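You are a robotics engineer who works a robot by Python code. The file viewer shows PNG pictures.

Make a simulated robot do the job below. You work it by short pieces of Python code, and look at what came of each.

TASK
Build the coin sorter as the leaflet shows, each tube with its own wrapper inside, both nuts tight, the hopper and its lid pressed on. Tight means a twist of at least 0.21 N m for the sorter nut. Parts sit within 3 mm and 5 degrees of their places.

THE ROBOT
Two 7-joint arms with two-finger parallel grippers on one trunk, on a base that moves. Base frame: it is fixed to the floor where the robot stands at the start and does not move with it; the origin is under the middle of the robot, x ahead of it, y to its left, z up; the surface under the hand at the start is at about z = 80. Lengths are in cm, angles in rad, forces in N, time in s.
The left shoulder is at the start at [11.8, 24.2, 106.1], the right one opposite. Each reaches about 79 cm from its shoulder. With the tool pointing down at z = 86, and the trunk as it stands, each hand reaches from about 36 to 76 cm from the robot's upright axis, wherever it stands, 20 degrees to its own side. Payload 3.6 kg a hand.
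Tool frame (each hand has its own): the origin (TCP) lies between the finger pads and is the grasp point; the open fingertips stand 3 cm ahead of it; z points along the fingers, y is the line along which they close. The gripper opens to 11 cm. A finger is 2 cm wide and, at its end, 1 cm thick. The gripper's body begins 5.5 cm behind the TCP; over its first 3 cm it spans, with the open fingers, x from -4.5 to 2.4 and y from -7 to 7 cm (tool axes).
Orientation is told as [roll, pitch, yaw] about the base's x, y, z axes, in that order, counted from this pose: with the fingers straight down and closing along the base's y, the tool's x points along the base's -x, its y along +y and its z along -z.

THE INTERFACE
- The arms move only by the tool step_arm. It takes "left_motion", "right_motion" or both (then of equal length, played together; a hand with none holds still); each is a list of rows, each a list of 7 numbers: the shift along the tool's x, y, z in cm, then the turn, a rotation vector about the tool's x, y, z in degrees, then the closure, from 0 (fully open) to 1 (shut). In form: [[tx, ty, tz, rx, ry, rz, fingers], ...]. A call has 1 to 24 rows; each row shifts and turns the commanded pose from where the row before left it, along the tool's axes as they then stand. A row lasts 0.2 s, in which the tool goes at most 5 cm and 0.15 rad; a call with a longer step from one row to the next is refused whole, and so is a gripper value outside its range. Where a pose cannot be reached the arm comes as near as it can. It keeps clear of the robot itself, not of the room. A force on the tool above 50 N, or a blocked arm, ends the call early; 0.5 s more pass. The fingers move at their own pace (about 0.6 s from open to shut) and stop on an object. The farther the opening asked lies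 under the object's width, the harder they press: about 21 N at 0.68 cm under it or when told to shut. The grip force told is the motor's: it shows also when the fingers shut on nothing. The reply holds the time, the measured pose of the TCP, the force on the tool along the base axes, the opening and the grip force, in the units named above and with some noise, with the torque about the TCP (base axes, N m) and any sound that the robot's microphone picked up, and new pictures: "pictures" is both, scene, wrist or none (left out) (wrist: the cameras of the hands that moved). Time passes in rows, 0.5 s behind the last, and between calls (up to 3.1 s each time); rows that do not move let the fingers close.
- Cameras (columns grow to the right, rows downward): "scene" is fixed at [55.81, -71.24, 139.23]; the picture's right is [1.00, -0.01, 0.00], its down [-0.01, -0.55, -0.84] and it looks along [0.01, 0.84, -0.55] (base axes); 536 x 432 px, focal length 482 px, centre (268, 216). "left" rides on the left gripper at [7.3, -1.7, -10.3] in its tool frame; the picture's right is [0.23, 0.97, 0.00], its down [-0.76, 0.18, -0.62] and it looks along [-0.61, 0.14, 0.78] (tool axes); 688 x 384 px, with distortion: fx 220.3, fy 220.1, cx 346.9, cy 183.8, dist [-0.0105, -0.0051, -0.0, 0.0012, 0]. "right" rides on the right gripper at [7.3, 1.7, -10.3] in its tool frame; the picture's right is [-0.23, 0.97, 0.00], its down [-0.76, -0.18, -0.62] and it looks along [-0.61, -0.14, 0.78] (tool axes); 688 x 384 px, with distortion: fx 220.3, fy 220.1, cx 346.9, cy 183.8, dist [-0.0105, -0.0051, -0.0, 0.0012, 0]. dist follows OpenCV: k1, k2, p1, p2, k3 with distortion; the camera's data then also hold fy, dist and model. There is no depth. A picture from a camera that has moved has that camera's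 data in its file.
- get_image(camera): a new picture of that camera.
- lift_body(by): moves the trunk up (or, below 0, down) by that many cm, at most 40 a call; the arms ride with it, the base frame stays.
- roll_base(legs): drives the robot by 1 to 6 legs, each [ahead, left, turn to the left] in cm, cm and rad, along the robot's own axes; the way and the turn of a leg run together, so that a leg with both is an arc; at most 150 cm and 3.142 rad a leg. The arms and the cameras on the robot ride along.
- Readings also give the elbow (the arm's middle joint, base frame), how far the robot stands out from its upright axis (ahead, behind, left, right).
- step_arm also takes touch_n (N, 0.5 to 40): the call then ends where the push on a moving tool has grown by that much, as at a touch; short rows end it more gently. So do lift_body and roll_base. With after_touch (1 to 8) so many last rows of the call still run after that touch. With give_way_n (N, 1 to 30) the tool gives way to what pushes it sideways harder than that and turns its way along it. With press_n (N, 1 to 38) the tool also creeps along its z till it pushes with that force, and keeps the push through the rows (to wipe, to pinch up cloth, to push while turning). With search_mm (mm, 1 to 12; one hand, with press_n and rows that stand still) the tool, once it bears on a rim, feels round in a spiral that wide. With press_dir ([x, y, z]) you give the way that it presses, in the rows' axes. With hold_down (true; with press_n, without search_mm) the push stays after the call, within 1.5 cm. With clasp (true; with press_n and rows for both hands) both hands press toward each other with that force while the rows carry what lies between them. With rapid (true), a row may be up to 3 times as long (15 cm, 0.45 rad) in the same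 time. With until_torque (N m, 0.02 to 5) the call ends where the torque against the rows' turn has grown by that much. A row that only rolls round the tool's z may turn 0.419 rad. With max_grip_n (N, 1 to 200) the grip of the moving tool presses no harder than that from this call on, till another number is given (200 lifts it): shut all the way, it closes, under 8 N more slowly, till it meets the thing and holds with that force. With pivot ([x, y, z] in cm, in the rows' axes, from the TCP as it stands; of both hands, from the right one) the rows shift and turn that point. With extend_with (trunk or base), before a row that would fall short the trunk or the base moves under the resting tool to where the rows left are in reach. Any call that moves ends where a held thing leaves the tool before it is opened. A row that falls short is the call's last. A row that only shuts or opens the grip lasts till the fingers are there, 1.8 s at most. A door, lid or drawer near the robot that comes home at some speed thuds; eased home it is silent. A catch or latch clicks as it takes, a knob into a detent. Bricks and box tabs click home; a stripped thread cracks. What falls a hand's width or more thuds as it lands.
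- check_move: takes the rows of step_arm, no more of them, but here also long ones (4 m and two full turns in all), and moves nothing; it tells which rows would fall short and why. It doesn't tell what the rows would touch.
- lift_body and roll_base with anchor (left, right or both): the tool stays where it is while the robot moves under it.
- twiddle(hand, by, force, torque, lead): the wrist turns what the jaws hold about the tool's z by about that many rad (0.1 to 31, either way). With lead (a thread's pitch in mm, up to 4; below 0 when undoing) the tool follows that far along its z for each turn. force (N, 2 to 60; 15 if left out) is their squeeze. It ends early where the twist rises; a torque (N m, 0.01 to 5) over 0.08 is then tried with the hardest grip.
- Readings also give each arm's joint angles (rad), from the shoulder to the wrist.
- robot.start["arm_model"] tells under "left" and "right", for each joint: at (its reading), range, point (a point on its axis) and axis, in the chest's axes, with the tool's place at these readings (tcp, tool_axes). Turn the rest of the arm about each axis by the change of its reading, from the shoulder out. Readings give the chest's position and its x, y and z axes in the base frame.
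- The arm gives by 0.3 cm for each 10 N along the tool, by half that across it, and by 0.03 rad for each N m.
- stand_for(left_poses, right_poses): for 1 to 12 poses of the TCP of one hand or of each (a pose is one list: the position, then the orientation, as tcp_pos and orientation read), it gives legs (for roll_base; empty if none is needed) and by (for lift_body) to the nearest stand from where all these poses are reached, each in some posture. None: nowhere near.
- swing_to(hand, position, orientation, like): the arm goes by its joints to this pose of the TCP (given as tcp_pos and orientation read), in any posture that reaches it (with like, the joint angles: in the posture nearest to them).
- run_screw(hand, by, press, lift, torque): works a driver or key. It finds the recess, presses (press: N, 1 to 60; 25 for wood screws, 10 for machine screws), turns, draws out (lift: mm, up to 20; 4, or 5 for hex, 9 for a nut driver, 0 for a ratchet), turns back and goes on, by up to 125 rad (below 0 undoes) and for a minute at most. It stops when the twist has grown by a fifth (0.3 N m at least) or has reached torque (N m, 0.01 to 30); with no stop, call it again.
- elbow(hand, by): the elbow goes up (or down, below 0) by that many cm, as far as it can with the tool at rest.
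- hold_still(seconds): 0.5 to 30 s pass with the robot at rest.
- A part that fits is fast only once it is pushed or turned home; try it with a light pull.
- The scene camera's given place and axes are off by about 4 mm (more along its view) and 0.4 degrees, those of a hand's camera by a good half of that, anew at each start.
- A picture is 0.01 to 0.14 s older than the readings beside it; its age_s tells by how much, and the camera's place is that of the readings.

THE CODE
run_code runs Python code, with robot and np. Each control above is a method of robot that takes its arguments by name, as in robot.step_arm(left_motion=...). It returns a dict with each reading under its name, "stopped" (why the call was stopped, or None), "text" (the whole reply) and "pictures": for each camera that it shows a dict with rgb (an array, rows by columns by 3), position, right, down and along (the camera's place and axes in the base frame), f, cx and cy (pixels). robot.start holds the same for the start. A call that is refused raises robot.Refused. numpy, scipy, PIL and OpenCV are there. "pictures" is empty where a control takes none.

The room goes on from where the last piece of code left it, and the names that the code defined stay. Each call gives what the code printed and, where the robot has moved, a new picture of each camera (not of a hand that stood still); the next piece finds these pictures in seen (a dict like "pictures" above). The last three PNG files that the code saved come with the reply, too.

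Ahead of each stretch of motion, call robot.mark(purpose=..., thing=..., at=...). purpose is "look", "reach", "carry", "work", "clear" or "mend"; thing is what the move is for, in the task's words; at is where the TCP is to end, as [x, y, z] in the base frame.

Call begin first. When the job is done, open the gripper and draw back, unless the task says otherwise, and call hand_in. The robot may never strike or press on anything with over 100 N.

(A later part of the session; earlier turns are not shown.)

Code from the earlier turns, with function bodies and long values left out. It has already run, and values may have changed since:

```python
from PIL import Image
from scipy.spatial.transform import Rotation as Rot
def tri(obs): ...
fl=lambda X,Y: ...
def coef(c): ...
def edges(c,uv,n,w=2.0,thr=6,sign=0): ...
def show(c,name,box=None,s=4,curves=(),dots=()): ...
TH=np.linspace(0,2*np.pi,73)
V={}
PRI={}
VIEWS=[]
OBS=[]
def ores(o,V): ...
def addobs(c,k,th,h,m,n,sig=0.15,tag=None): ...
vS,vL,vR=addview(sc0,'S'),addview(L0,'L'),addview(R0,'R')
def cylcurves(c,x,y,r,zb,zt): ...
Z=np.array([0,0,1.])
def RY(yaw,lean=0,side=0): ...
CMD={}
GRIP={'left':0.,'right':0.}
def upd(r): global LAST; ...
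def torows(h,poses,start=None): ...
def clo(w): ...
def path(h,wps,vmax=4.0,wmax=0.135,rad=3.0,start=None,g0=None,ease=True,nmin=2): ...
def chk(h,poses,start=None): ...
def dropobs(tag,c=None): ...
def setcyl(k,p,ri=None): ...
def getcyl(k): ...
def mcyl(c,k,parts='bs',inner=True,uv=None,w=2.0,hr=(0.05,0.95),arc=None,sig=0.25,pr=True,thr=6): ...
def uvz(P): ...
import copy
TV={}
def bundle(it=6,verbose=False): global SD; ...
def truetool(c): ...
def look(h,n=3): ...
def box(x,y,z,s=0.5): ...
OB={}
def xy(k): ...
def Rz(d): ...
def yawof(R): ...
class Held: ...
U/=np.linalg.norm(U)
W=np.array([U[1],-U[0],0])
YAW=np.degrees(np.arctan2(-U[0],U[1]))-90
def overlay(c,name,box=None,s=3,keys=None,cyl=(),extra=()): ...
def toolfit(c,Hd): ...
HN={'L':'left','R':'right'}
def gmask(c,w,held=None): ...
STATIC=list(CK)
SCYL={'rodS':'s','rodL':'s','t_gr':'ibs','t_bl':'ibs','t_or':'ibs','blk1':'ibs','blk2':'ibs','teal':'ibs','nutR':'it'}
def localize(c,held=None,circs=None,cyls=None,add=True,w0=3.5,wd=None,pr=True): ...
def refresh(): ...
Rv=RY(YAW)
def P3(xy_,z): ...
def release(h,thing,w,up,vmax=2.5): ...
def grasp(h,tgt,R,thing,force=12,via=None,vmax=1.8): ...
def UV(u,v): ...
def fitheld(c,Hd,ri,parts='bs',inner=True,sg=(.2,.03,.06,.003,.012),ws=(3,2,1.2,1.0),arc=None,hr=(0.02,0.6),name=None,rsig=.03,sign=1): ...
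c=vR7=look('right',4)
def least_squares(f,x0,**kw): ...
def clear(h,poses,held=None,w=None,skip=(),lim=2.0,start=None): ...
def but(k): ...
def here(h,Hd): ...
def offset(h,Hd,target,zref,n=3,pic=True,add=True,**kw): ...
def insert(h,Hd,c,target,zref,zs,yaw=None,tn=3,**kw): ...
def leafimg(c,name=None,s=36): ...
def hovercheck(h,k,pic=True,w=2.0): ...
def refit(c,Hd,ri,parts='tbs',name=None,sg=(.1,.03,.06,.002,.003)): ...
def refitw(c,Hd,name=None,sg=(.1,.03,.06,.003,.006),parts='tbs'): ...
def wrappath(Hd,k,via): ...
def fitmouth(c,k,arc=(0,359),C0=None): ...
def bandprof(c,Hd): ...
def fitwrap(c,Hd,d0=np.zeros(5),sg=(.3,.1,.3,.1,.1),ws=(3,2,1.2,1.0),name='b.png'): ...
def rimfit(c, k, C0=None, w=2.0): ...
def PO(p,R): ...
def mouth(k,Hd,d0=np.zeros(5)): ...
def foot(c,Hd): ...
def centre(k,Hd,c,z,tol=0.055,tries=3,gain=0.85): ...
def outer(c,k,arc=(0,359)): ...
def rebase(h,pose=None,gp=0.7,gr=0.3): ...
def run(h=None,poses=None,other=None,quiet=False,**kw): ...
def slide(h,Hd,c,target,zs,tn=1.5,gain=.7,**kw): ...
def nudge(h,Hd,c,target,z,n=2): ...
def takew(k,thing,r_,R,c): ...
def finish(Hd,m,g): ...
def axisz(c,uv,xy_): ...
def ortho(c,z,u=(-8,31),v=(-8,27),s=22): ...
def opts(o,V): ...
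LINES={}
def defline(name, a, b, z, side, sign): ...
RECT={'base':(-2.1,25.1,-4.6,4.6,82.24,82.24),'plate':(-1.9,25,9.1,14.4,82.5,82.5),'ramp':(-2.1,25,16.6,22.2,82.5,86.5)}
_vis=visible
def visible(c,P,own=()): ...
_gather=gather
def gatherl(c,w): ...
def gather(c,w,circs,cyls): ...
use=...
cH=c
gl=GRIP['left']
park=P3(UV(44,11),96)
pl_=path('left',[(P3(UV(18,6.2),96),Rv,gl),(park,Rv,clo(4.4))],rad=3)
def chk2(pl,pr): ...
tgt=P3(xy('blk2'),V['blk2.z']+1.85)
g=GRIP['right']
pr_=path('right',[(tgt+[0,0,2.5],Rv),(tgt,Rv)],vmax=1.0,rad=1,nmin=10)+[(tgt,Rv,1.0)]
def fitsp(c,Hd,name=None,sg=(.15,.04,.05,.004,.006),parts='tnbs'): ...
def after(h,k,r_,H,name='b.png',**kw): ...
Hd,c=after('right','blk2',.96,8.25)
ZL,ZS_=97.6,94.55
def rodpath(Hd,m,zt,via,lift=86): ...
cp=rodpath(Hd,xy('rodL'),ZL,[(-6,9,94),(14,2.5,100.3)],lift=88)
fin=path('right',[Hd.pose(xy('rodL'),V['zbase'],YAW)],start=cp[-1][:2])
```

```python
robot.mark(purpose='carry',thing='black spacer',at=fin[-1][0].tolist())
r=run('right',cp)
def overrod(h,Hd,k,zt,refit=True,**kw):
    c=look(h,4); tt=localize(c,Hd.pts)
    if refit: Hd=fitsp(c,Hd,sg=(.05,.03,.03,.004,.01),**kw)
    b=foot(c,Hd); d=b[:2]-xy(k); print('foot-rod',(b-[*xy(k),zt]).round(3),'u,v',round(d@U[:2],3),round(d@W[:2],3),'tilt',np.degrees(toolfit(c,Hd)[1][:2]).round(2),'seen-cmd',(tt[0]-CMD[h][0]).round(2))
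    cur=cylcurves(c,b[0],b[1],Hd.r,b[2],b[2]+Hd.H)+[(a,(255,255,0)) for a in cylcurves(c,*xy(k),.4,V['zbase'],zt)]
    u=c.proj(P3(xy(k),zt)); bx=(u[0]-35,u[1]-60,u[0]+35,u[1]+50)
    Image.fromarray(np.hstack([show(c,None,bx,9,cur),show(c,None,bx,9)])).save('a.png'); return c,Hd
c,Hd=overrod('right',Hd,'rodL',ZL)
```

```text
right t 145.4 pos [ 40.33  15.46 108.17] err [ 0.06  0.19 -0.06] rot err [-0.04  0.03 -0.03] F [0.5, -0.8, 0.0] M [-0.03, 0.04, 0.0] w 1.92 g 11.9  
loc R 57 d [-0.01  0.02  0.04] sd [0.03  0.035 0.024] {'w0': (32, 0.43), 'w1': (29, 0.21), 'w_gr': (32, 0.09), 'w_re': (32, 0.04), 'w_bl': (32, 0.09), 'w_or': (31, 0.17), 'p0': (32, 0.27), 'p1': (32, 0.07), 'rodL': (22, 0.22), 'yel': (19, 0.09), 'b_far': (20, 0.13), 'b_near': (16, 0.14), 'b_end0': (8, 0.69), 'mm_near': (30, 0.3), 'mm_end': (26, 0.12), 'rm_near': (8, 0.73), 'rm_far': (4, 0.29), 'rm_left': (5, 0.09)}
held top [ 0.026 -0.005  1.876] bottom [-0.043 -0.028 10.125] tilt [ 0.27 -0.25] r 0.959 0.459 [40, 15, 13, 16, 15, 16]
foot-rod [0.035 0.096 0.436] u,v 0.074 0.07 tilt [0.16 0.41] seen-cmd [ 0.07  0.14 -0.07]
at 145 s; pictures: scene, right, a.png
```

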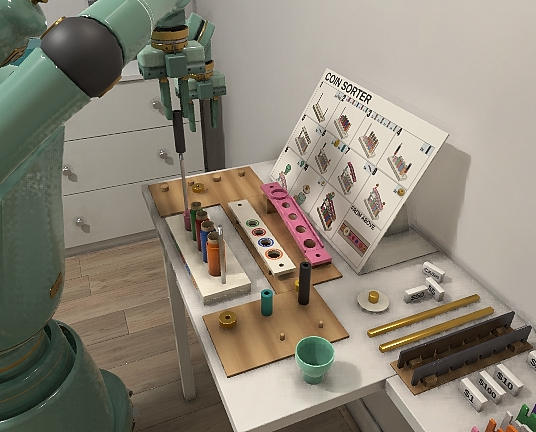

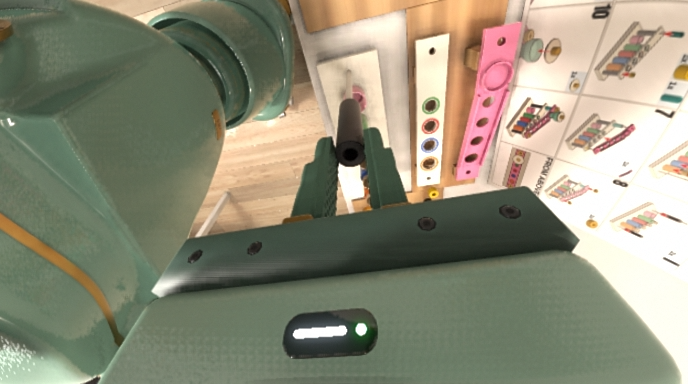

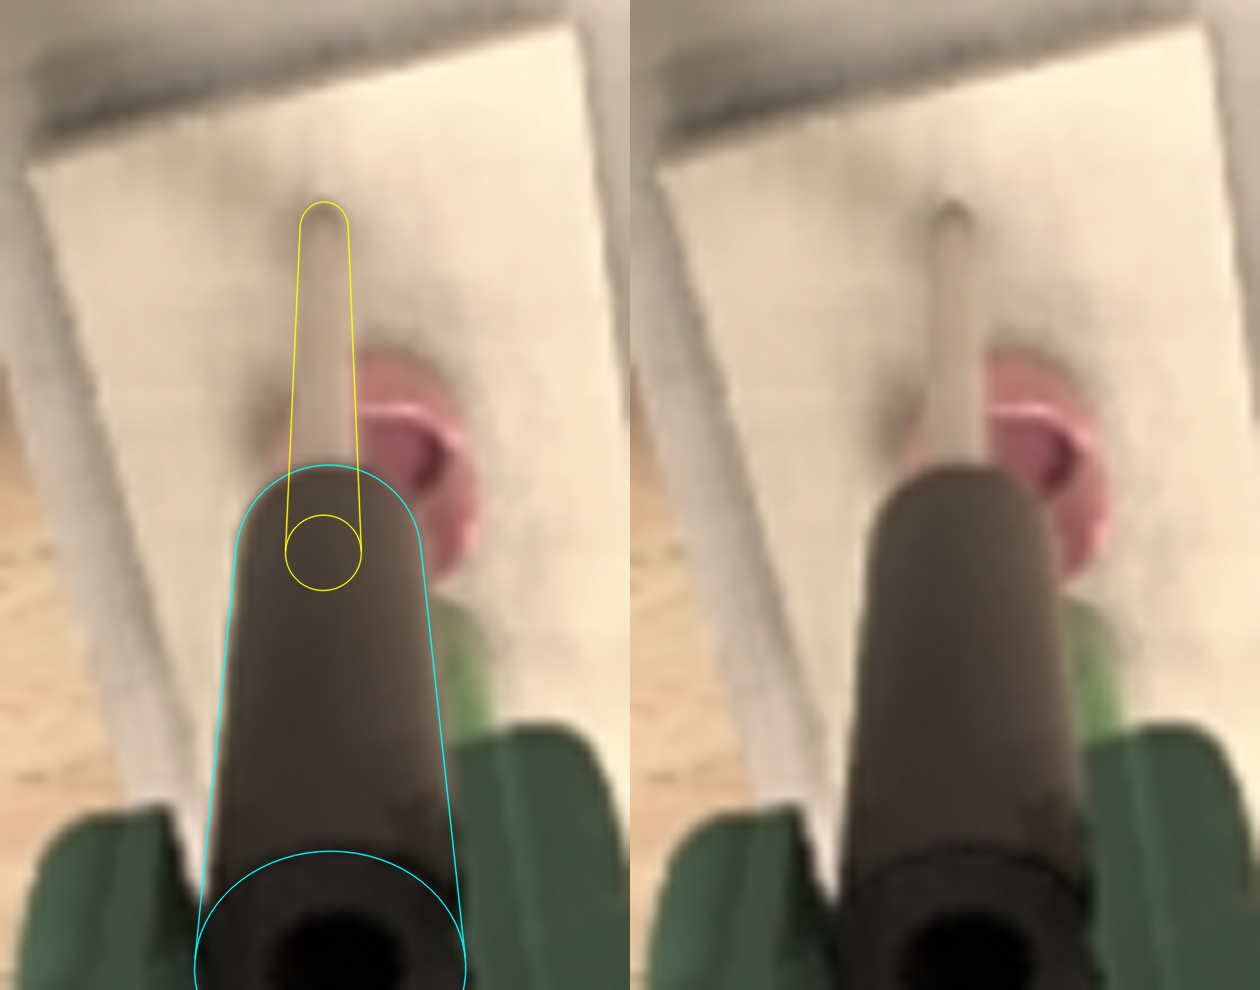

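```python
def onrod(h,Hd,c,target,zt,zend,gain=.65,tn=3,z0=(.3,.15,0,-.15,-.3,-.5,-.9)):
    p,R=CMD[h]; top,up=toolfit(c,Hd); b=top-Hd.H*up; d=(np.array(target)-b[:2])*gain; s=truetool(c)[0]-p; p=p+s*[gain,gain,1]; CMD[h]=(p,R)
    a=zt+z0[-1]; e=zend+.75; n=int(min(max(np.ceil((a-e)/.5),1),24-len(z0)-5))
    zs=[zt+z for z in z0]+list(np.linspace(a,e,n+1)[1:])+[zend+z for z in (.4,.18,.02,-.13,-.28)]
    lean=(top-b)[:2]
    return run(h,[(p+[*(d*min(1,(i+1)/2)-lean*np.clip((zt-z)/Hd.H,0,1)),z-b[2]],R,GRIP[h]) for i,z in enumerate(zs)],touch_n=tn)
r=onrod('right',Hd,c,xy('rodL'),ZL,V['zbase'])
def endcheck(h,Hd,k,zend):
    c=look(h,3); tt=localize(c,Hd.pts,pr=False); print('foot',(foot(c,Hd)-[*xy(k),zend]).round(2),'top',(toolfit(c,Hd)[0]-[*xy(k),zend]).round(2),'seen-cmd',(tt[0]-CMD[h][0]).round(2)); show(c,'a.png',(290,30,410,215),5); return c
c=endcheck('right',Hd,'rodL',V['zbase'])
```

```text
right t 154.1 pos [40.23 15.28 92.44] err [-0.04  0.04  0.  ] rot err [-0.11  0.01 -0.01] F [-0.1, 0.8, -0.4] M [-0.01, 0.0, 0.02] w 1.92 g 12.6 STOP stopped in row 24 (right hand): the force on the tool changed by as much as was asked; the commanded pose now lies on the row's line, as far along as the tool got
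foot [-0.06  0.02  0.07] top [-0.03  0.08  8.32] seen-cmd [-0.02  0.1  -0.  ]
at 154 s; pictures: scene, right, a.png
```

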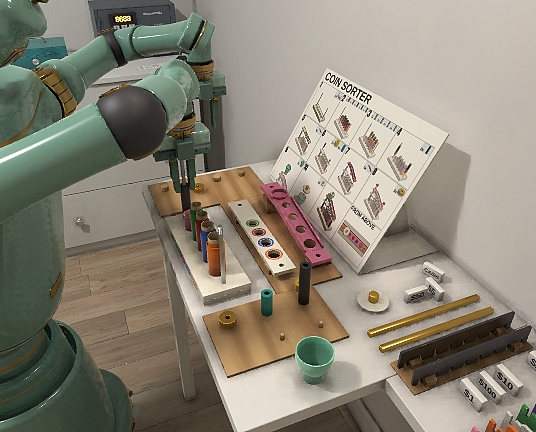

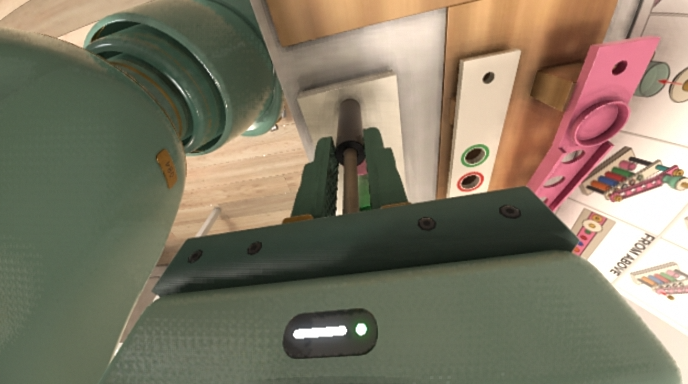

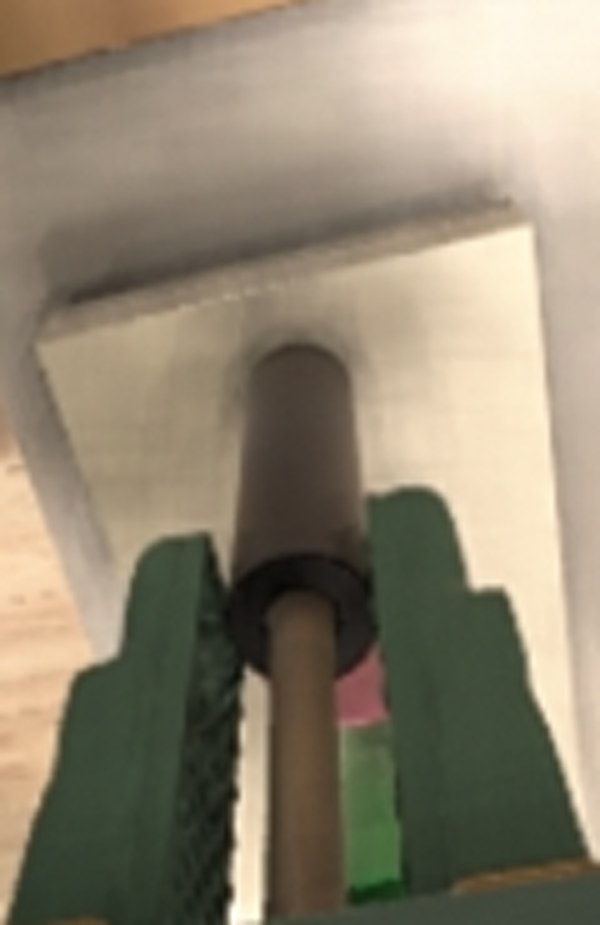

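```python
OB['kL']=(*xy('rodL'),.96,90.5); rebase('right',truetool(c),.3,.3); V['rodL.zb']=V['rodL.zb']; SCYL.pop('rodL')
release('right','black spacer',3.3,2.6)
tgt=P3(xy('blk1'),V['blk1.z']+1.5); g=clo(3.3)
ps=path('right',[(P3(UV(18.5,0.1),95.6),Rv,g),(tgt+[0,0,5],Rv,g),(tgt+[0,0,2.6],Rv,g)],rad=3); clear('right',ps+[(tgt,Rv,g)]); print(len(ps))
robot.mark(purpose='reach',thing='black spacer',at=tgt.tolist())
r=run('right',ps); c=hovercheck('right','blk1'); print('seen-cmd',truetool(c)[0]-CMD['right'][0])
```

```text
clearance {'rodL/fing': 1.2, 'kL/fing': 1.73, 'zmin/fing': 87.16, 'blk1/fing': 0.68}
11
right t 158.2 pos [63.52 -9.18 92.64] err [ 0.03 -0.28 -0.12] rot err [ 0.13  0.26 -0.02] F [-0.2, 0.0, -0.9] M [0.0, 0.01, 0.0] w 3.37 g 0.1  
loc R 59 d [-0.06 -0.03 -0.07] sd [0.02  0.022 0.02 ] {'rodS': (27, 0.29), 'teal': (80, 0.2), 'nutR': (47, 0.36), 'yel': (48, 0.23), 'mm_end': (39, 0.42), 'rm_near': (40, 0.12), 'rm_far': (15, 0.65), 'rm_left': (40, 0.18), 'rm_end': (18, 0.21)}
blk1 seen-model (array([ 0.03, -0.  ]), np.float64(0.47), np.float64(1.0))
seen-cmd [-0.038 -0.228 -0.089]
at 158 s; pictures: scene, right, a.png
```

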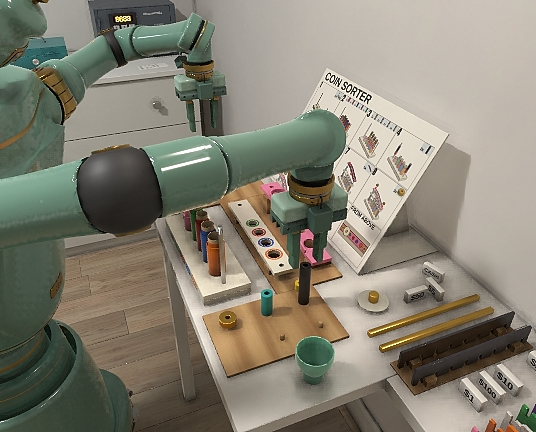

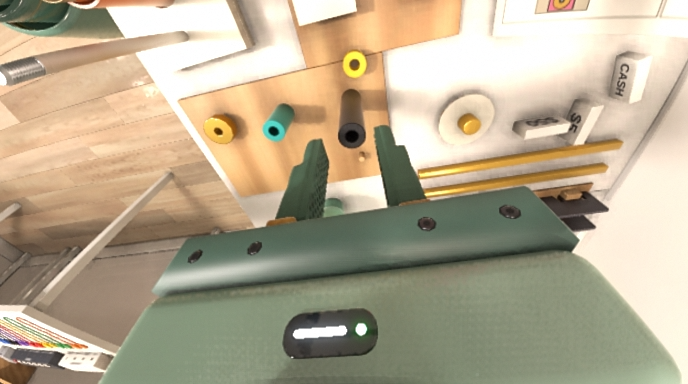

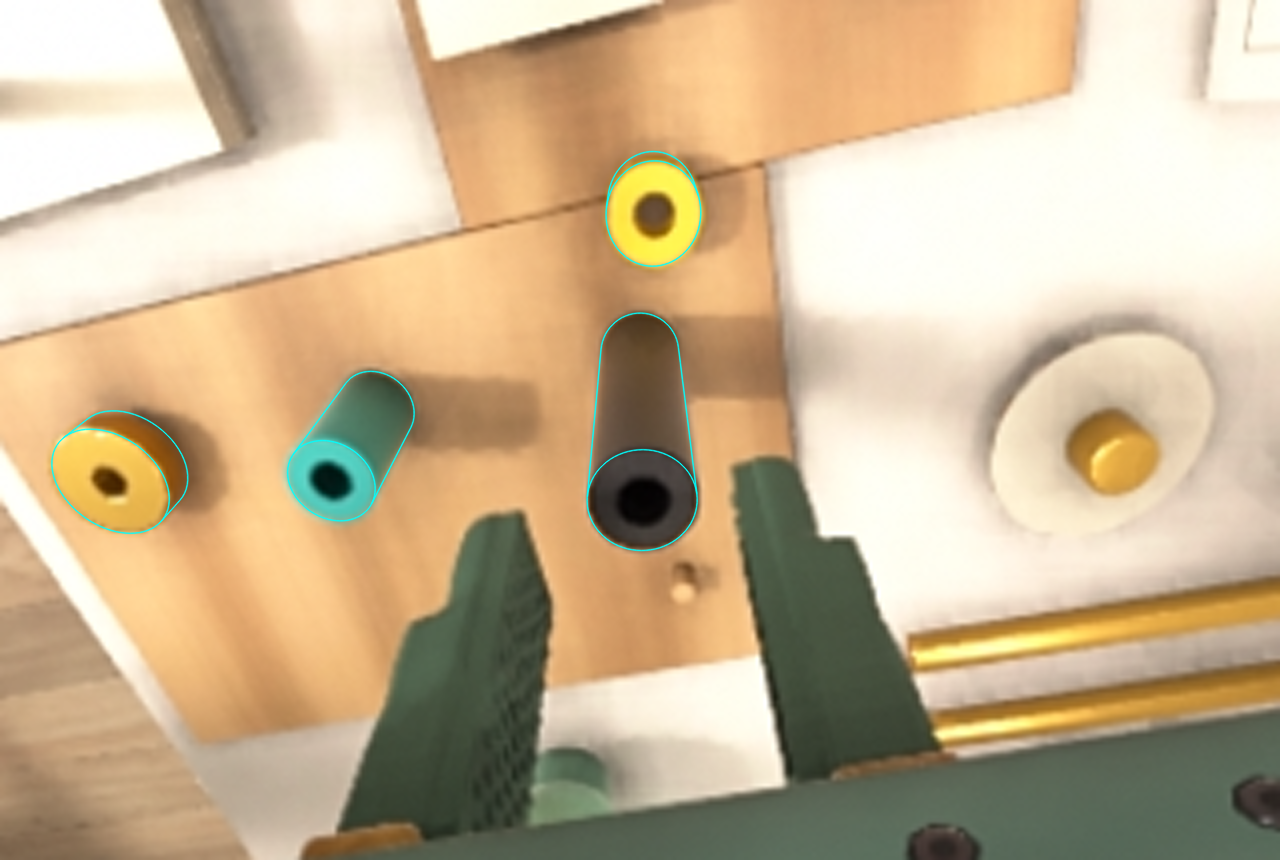

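```python
bundle(2); rebase('right',truetool(c),.6,.4); tgt=P3(xy('blk1'),V['blk1.z']+1.5)
grasp('right',tgt,Rv,'black spacer',12)
Hd,c=after('right','blk1',.96,8.25,name=None)
cp=rodpath(Hd,xy('rodS'),ZS_,[(-2.5,4,96.7)],lift=87); fin=path('right',[Hd.pose(xy('rodS'),V['zbase'],YAW)],start=cp[-1][:2])
clear('right',cp,Hd.pts,1.9); clear('right',fin,None,1.9,start=cp[-1][:2]); chk('right',cp+fin[-1:]); print(len(cp))
```

```text
right t 160.3 pos [63.36 -8.8  90.24] err [-0.15  0.1   0.06] rot err [ 0.03 -0.28  0.04] F [0.1, -0.3, 2.3] M [-0.02, -0.04, 0.0] w 1.92 g 12.6  
loc R 60 d [-0.01  0.04  0.04] sd [0.018 0.018 0.015] {'rodS': (30, 0.24), 'teal': (80, 0.15), 'nutR': (48, 0.22), 'yel': (48, 0.21), 'mm_end': (40, 0.14), 'rm_near': (40, 0.15), 'rm_far': (20, 0.23), 'rm_left': (40, 0.09), 'rm_end': (16, 0.14)}
seen-cmd [-0.14  0.05  0.05] [ 0.024 -0.269  0.068]
before [-0.098  0.105  1.55 ]
held top [-0.042 -0.009  1.525] bottom [-0.054  0.004  9.775] tilt [-0.34 -0.17] r 0.965 0.462 [38, 15, 12, 16, 12, 16]
clearance {'zmin/fing': 87.56, 'yel/held': 1.41, 'rodS/held': 0.5}
clearance {'zmin/fing': 89.01, 'rodS/fing': 0.53, 'w_or/fing': 1.37, 't_or/fing': 1.18}
every row is in reach
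12
at 160 s; pictures: scene, right
```

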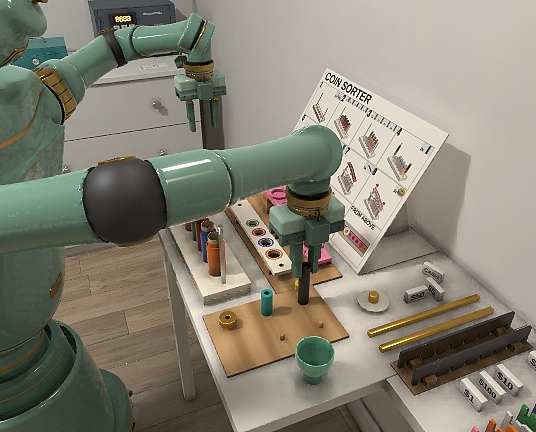

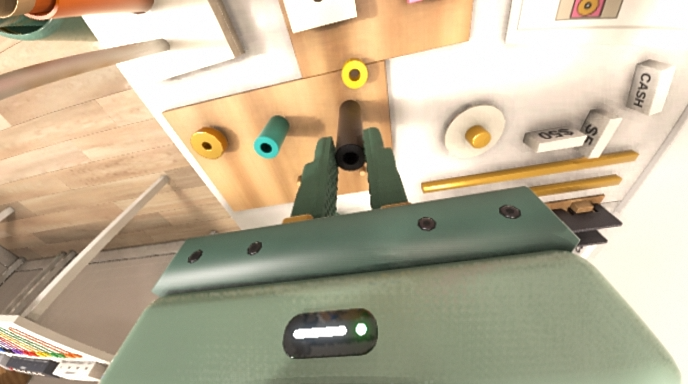

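```python
robot.mark(purpose='carry',thing='black spacer',at=fin[-1][0].tolist())
r=run('right',cp); c,Hd=overrod('right',Hd,'rodS',ZS_)
```

```text
right t 163.1 pos [ 49.33  -5.62 104.87] err [-0.04  0.17  0.05] rot err [ 0.    0.   -0.04] F [0.2, -0.3, -0.6] M [0.0, -0.01, 0.0] w 1.92 g 12.7  
loc R 61 d [0.05 0.04 0.07] sd [0.029 0.031 0.027] {'w0': (27, 0.39), 'w_or': (32, 0.32), 'p0': (32, 0.09), 'rodS': (26, 0.24), 'teal': (76, 0.16), 'yel': (48, 0.1), 'b_far': (13, 0.17), 'b_near': (16, 0.34), 'b_end0': (22, 0.11), 'mm_near': (13, 0.25), 'mm_end': (40, 0.13), 'rm_near': (28, 0.14), 'rm_far': (40, 0.15), 'rm_left': (11, 0.1), 'rm_end': (19, 0.14)}
held top [-0.015  0.002  1.514] bottom [-0.061  0.012  9.764] tilt [ 0.02 -0.24] r 0.976 0.46 [40, 16, 14, 16, 15, 16]
foot-rod [0.039 0.086 0.537] u,v 0.064 0.07 tilt [-0.09  0.27] seen-cmd [0.03 0.1  0.03]
at 163 s; pictures: scene, right, a.png
```

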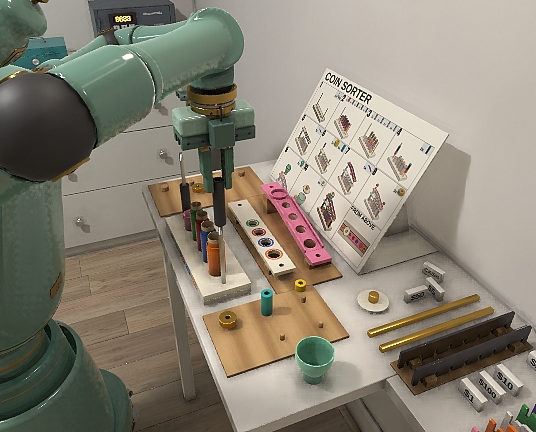

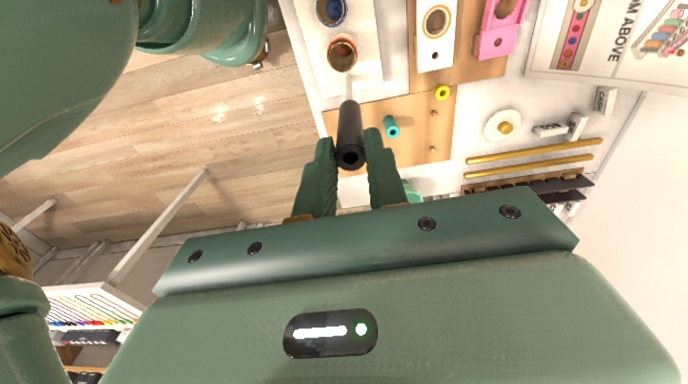

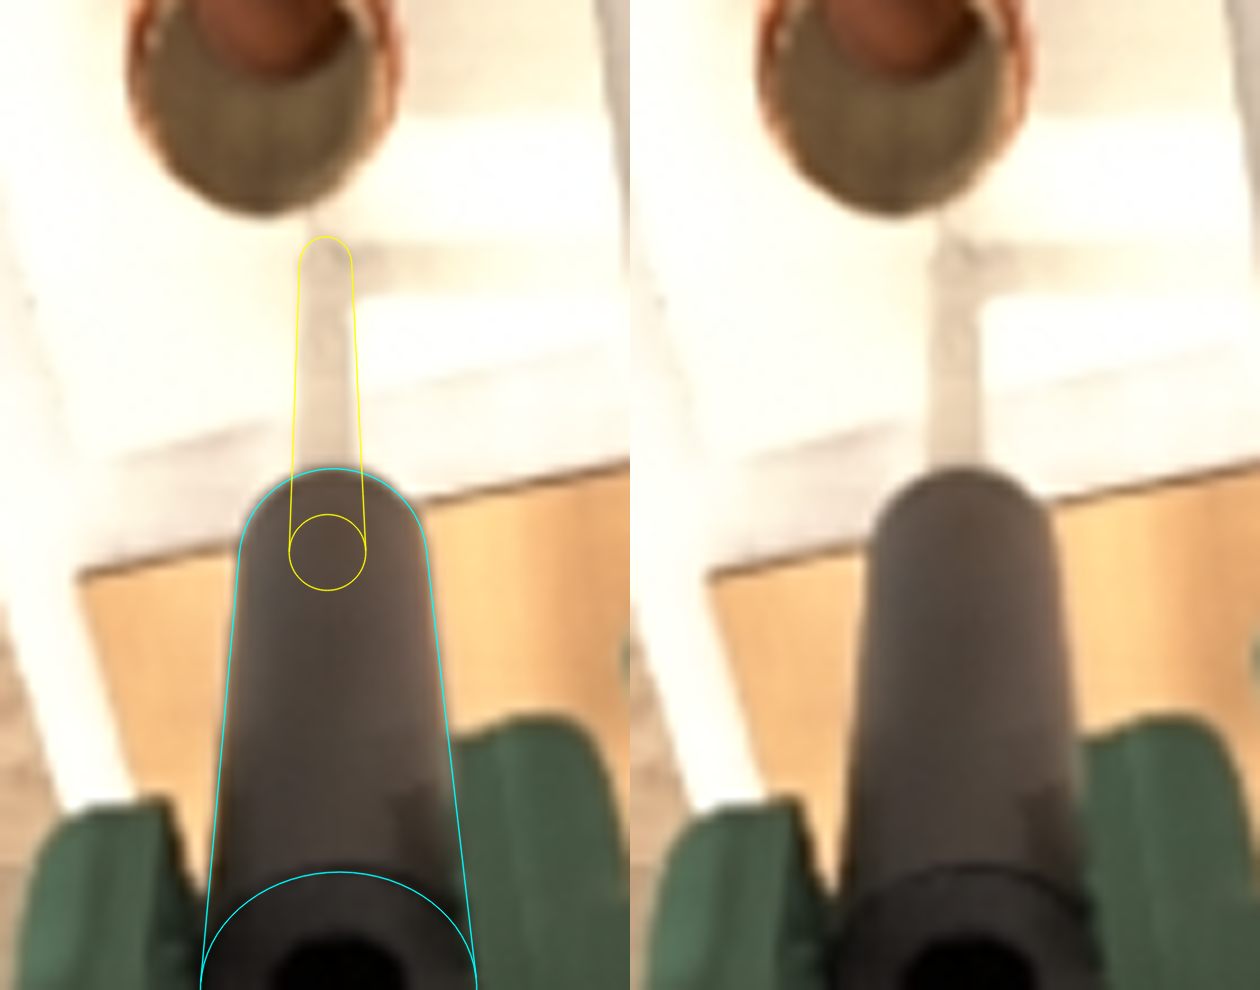

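```python
r=onrod('right',Hd,c,xy('rodS'),ZS_,V['zbase'],gain=.7)
c=endcheck('right',Hd,'rodS',V['zbase'])
```

```text
right t 165.6 pos [ 49.52  -5.72 102.96] err [ 0.15  0.07 -0.  ] rot err [ 0.06  0.04 -0.01] F [-1.1, 0.6, -0.6] M [-0.01, 0.05, 0.0] w 1.92 g 12.2 STOP stopped in row 9 (right hand): the force on the tool changed by as much as was asked; the commanded pose now lies on the row's line, as far along as the tool got
foot [ 0.09  0.06 10.97] top [ 0.09  0.09 19.22] seen-cmd [0.1  0.06 0.  ]
at 166 s; pictures: scene, right, a.png
```

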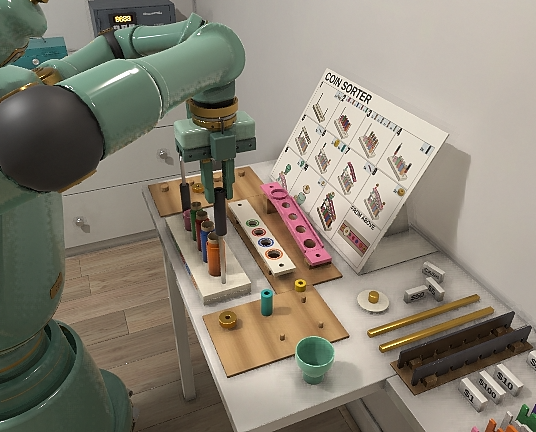

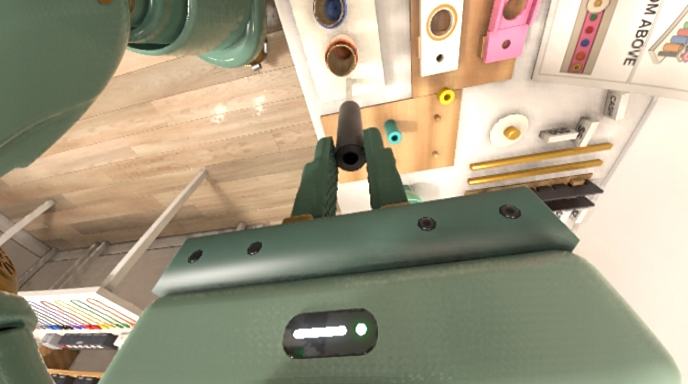

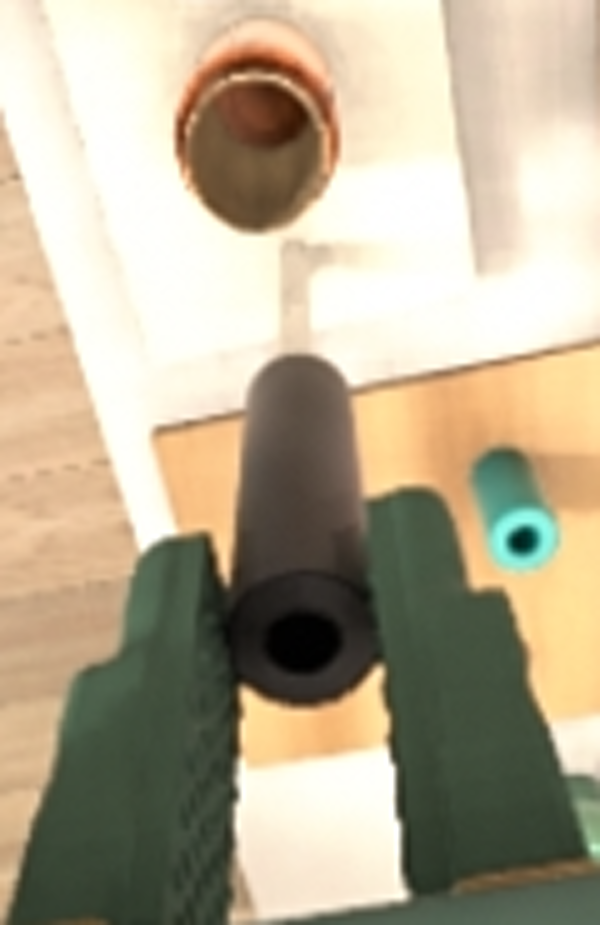

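```python
Hd=fitsp(c,Hd,sg=(.05,.03,.05,.004,.01)); b=foot(c,Hd); print(b-[*xy('rodS'),ZS_])
r=onrod('right',Hd,c,xy('rodS'),b[2],V['zbase'],gain=.8,tn=4,z0=(0,-.05,-.15,-.3,-.5,-.8))
c=endcheck('right',Hd,'rodS',V['zbase'])
```

```text
held top [-0.032 -0.008  1.473] bottom [-0.113 -0.02   9.723] tilt [ 0.15 -0.24] r 0.97 0.458 [40, 15, 14, 16, 15, 15]
[ 0.082 -0.    -1.299]
right t 172.0 pos [49.2  -5.88 91.97] err [-0.18 -0.06 -0.  ] rot err [-0.03 -0.08  0.04] F [0.1, 0.7, -1.3] M [0.06, -0.03, 0.0] w 1.92 g 11.9 STOP stopped in row 24 (right hand): the force on the tool changed by as much as was asked; the commanded pose now lies on the row's line, as far along as the tool got
foot [-0.04 -0.08  0.01] top [-0.06 -0.01  8.26] seen-cmd [-0.06  0.01  0.  ]
at 172 s; pictures: scene, right, a.png
```

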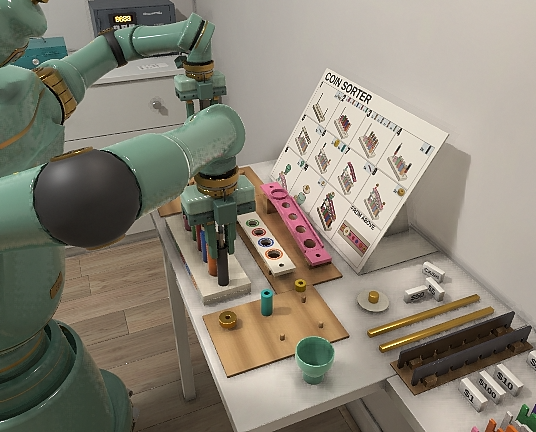

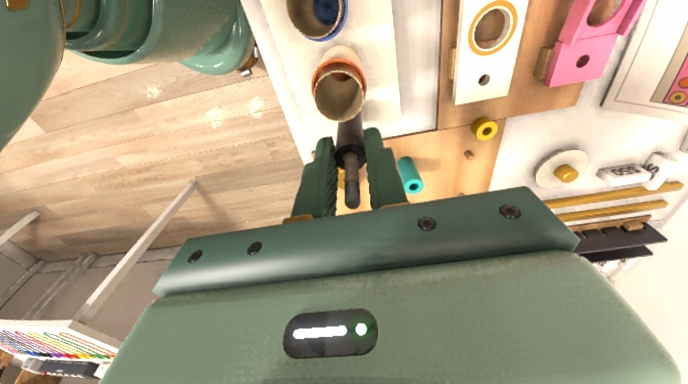

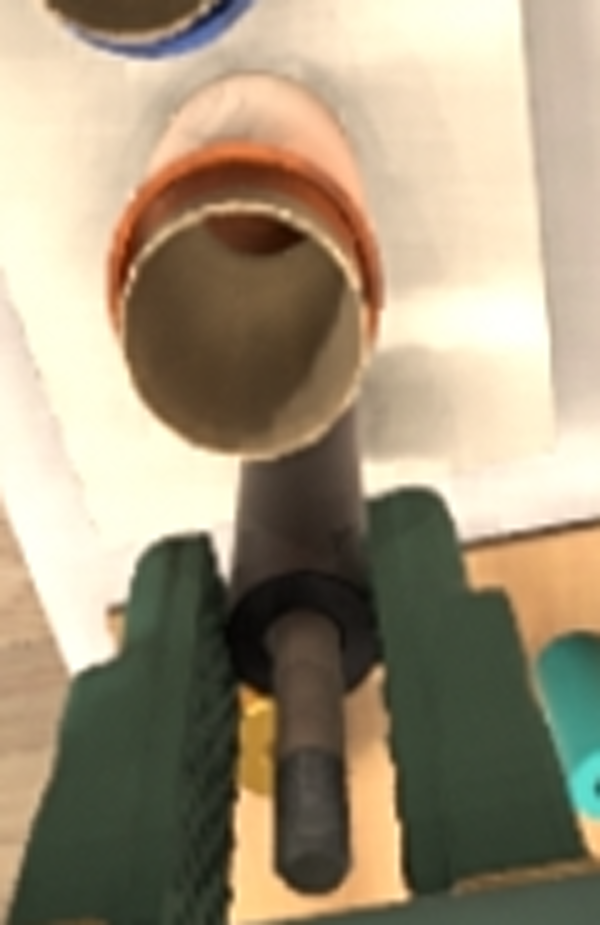

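```python
OB['kS']=(*xy('rodS'),.96,90.5); rebase('right',truetool(c),.3,.3); SCYL.pop('rodS')
release('right','black spacer',3.3,2.5)
def yawdir(a,b): d=b-a; return np.degrees(np.arctan2(-d[0],d[1]))-90
YW=yawdir(xy('w0'),xy('w1')); YR=yawdir(xy('rodS'),xy('rodL')); print(YW,YR,YAW,np.linalg.norm(xy('w1')-xy('w0')),np.linalg.norm(xy('rodL')-xy('rodS')),np.linalg.norm(xy('p1')-xy('p0')),V['zw'],V['w0.r'],V['w1.r'],V['p0.r'],V['p1.r'])
mw=(xy('w0')+xy('w1'))/2; Rpl=RY(YW); tgt=P3(mw+.3*U[:2],V['zw']+1.7); g=clo(5.8)
ps=path('right',[(P3(UV(4,0.3),95.2),Rv,clo(3.8)),(tgt+[0,0,9],Rpl,g),(tgt+[0,0,3.6],Rpl,g)],rad=3); clear('right',ps+[(tgt,Rpl,g)]); print(len(ps)); chk('right',ps+[(tgt,Rpl,g)])
```

```text
-68.11418242279561 -66.62938948845968 -66.83716825344486 22.9810177631696 23.00089681751081 22.980295441009236 82.46602553970133 0.4522424403426685 0.4661989814237312 0.466460944496425 0.4857873872148744
clearance {'rodS/fing': 1.24, 'kS/fing': 1.26, 'zmin/fing': 81.17, 'w_or/fing': 1.57, 'w_bl/fing': 1.38}
8
every row is in reach
at 174 s; pictures: scene, right
```

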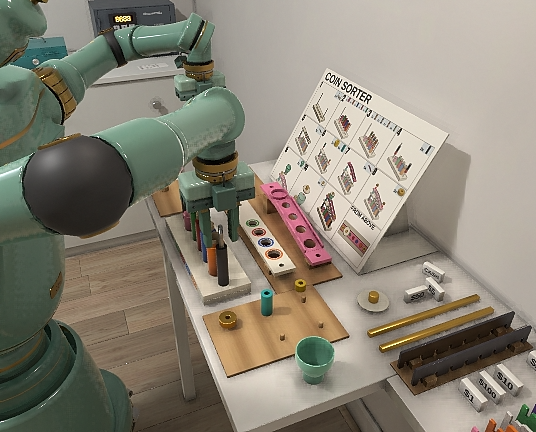

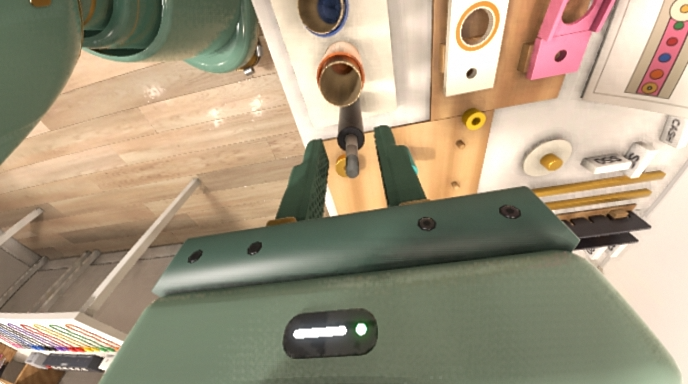

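```python
robot.mark(purpose='reach',thing='white plate',at=tgt.tolist())
r=run('right',ps); c=look('right',4); tt=localize(c); print('seen-cmd',tt[0]-CMD['right'][0],np.degrees(Rot.from_matrix(tt[1]@CMD['right'][1].T).as_rotvec()))
overlay(c,'a.png',(120,0,600,240),3,keys=STATIC,extra=[opts(dict(k=k,h=np.linspace(0,1,20)),V) for k,_,_ in LINES.values()]);
```

```text
right t 175.5 pos [55.48  9.59 87.68] err [-0.01 -0.17 -0.08] rot err [-0.19 -0.   -0.08] F [0.6, -0.3, 0.5] M [0.04, 0.0, 0.01] w 5.84 g 0.0  
loc R 64 d [-0.03 -0.02 -0.  ] sd [0.018 0.018 0.023] {'w_gr': (32, 0.07), 'w_re': (32, 0.1), 'w_bl': (32, 0.05), 'w_or': (15, 0.14), 'b_near': (4, 0.12)}
seen-cmd [-0.048 -0.156 -0.092] [-0.172  0.02  -0.053]
at 176 s; pictures: scene, right, a.png
```

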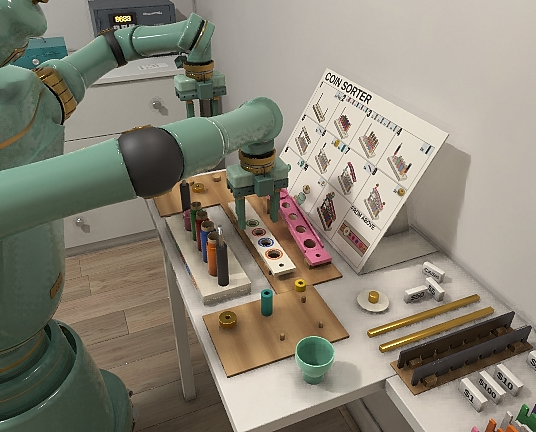

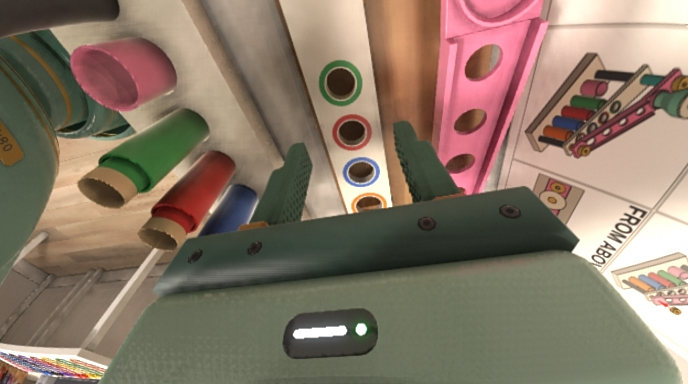

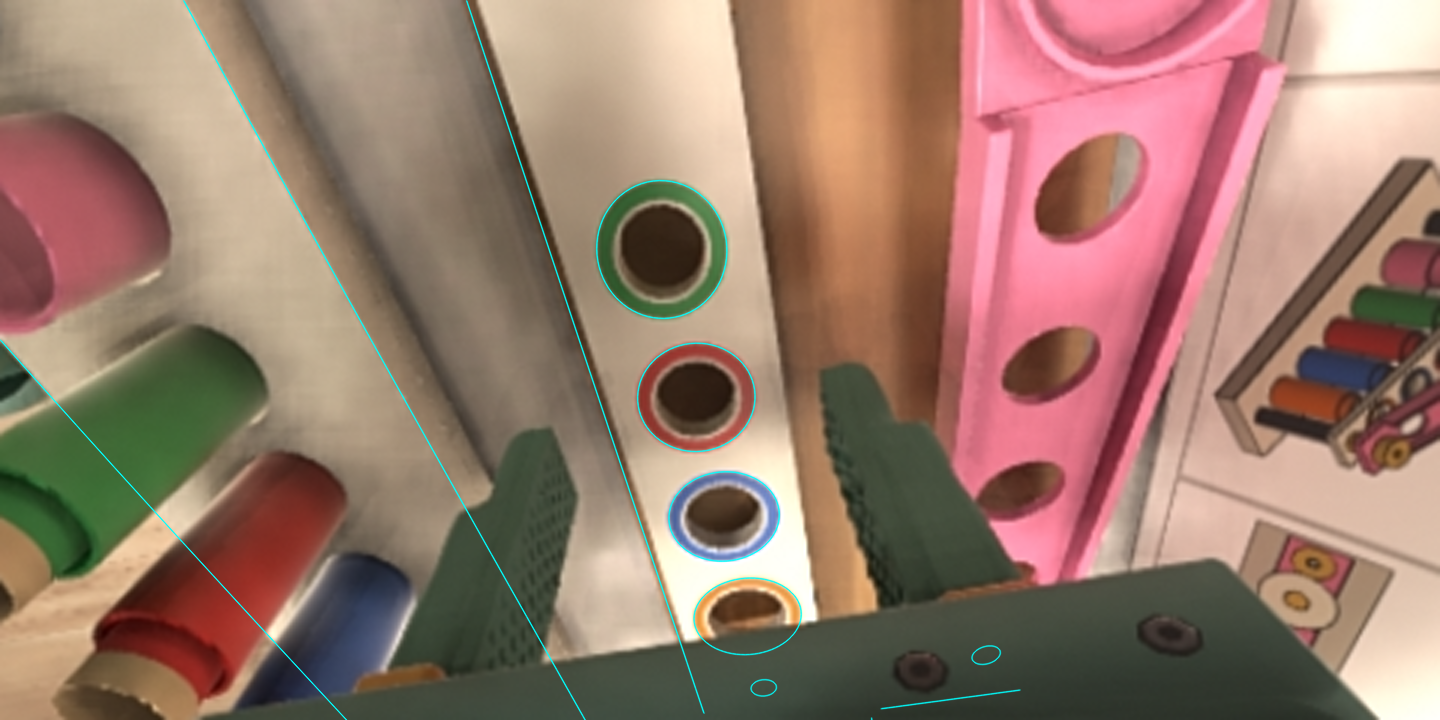

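```python
bundle(2); rebase('right',truetool(c),.6,.4); mw=(xy('w0')+xy('w1'))/2; tgt=P3(mw+.3*U[:2],V['zw']+1.7)
# plate model in its own frame (origin: top, midway between the rod holes; axes as it will sit on the rods)
UR=np.r_[xy('rodL')-xy('rodS'),0]; UR/=np.linalg.norm(UR); WR=np.array([UR[1],-UR[0],0]); YR=yawdir(xy('rodS'),xy('rodL')); YW=yawdir(xy('w0'),xy('w1'))
Qw=Rz(YR-YW); PLC={k:(Qw@np.r_[xy(k)-mw,0],V[k+'.r'],Z) for k in ['w0','w_or','w_bl','w_re','w_gr','w1']}
print({k:(round(v[0]@UR,2),round(v[0]@WR,2)) for k,v in PLC.items()})
PLL=[(-13*UR+s*2.25*WR,13*UR+s*2.25*WR) for s in (-1,1)]
grasp('right',tgt,Rpl,'white plate',200,vmax=1.2)
def basis(n): a=np.cross(WR,n); a/=np.linalg.norm(a); return a,np.cross(n,a)
def circ3(C,r,n,th): a,b=basis(n); return C+r*(np.cos(th)[:,None]*a+np.sin(th)[:,None]*b)
def rigidcam(c,Hd,d):
    t=TV[c.nm]; o=copy.copy(c); Ro=Rot.from_rotvec(d[3:6]).as_matrix()@Hd.R.T
    o.R=Ro.T@t.R; o.t=Ro.T@(t.t-Hd.top-d[:3]); return o,Ro
def fitrigid(c,Hd,circs,lines=(),sg=(.15,.15,.08,.004,.01,.004),ws=(3,2,1.2,1.0),name='b.png',box=(250,0,470,225)):
    coef(c); d=np.zeros(6); sg=np.array(sg); mask=gmask(c,LAST[HN[c.nm]+'_gripper_width']); th=np.linspace(0,2*np.pi,40,endpoint=False)
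    def free(o,P):
        uv=np.round(np.nan_to_num(o.proj(P))).astype(int); ok=(((P-o.t)@o.R)[:,2]>1)&(uv[:,0]>3)&(uv[:,0]<684)&(uv[:,1]>3)&(uv[:,1]<380)
        return ok&(mask[np.clip(uv[:,1],0,383),np.clip(uv[:,0],0,687)]==0)
    for w in ws:
        o,_=rigidcam(c,Hd,d); E=[]
        for k,(C,r,nn) in circs.items():
            P=circ3(C,r,nn,th); ok=free(o,P)
            if ok.sum()<5: continue
            uv=o.proj(P[ok]); tg=o.proj(circ3(C,r,nn,th[ok]+1e-3))-uv; n=np.stack([tg[:,1],-tg[:,0]],-1); n/=np.linalg.norm(n,axis=1,keepdims=True); n*=np.sign(((uv-o.proj(C))*n).sum(1))[:,None]
            m,g,_=edges(o,uv,n,w,5,1 if k[0]=='w' else 0); E.append((k,P[ok][g],m[g],n[g]))
        for A,B in lines:
            P=A+(B-A)*np.linspace(0,1,60)[:,None]; ok=free(o,P)
            if ok.sum()<5: continue
            P=P[ok]; uv=o.proj(P); tg=o.proj(P+(B-A)*1e-3)-uv; n=np.stack([tg[:,1],-tg[:,0]],-1); n/=np.linalg.norm(n,axis=1,keepdims=True)
            m,g,_=edges(o,uv,n,w,5); E.append(('line',P[g],m[g],n[g]))
        P,m,n=[np.vstack([e[i] for e in E]) for i in (1,2,3)]
        def f(d):
            o,_=rigidcam(c,Hd,d); e=((o.proj(P)-m)*n).sum(1); return np.r_[np.sign(e)*.4*np.sqrt(np.log1p((e/.4)**2))/.45,d/sg]
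        d=least_squares(f,d,x_scale=sg).x
    o,Ro=rigidcam(c,Hd,d); N=copy.copy(Hd); N.top=Hd.top+d[:3]; N.R=Ro.T; N.pts=N.top+N.obj@N.R
    print('rigid top',N.top.round(3),'d',d[:3].round(3),np.degrees(d[3:]).round(2),[(e[0],len(e[1]),round(float(np.median(np.abs(((o.proj(e[1])-e[2])*e[3]).sum(1)))),2)) for e in E if len(e[1])])
    if name: show(o,name,box,4,[q for q in [circ3(C,r,nn,TH) for C,r,nn in circs.values()] if free(o,q).any()]+[A+(B-A)*np.linspace(.1,.8,20)[:,None] for A,B in lines])
    return N
c=look('right',4); tt=truetool(c)
Hd=Held(tt,[*mw,V['zw']],2.25,0.65); Hd.R=Qw@tt[1]
Hd.obj=box((-13.3,13.3),(-2.25,2.25),(-.65,0))@np.array([UR,WR,Z]); Hd.pts=Hd.top+Hd.obj@Hd.R
Hd=fitrigid(c,Hd,PLC,PLL,sg=(.2,.2,.15,.004,.004,.01)); print(yawof(Hd.R),YR)
```

```text
{'w0': (np.float64(-11.49), np.float64(-0.0)), 'w_or': (np.float64(-7.9), np.float64(0.0)), 'w_bl': (np.float64(-3.8), np.float64(0.0)), 'w_re': (np.float64(-0.0), np.float64(0.01)), 'w_gr': (np.float64(3.6), np.float64(0.01)), 'w1': (np.float64(11.49), np.float64(-0.0))}
right t 177.8 pos [55.53  9.75 84.09] err [ 0.05 -0.01 -0.08] rot err [-0.2   0.15 -0.12] F [-0.1, 0.8, 0.3] M [-0.03, 0.03, -0.02] w 4.34 g 20.9  
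rigid top [-0.337 -0.012  1.75 ] d [-0.067  0.015  0.127] [-0.08 -0.3   0.01] [('w_bl', 23, 0.07), ('w_re', 40, 0.13), ('w_gr', 40, 0.16), ('line', 20, 0.69), ('line', 12, 0.33)]
-66.74684721386373 -66.63244858516623
at 178 s; pictures: scene, right, b.png
```

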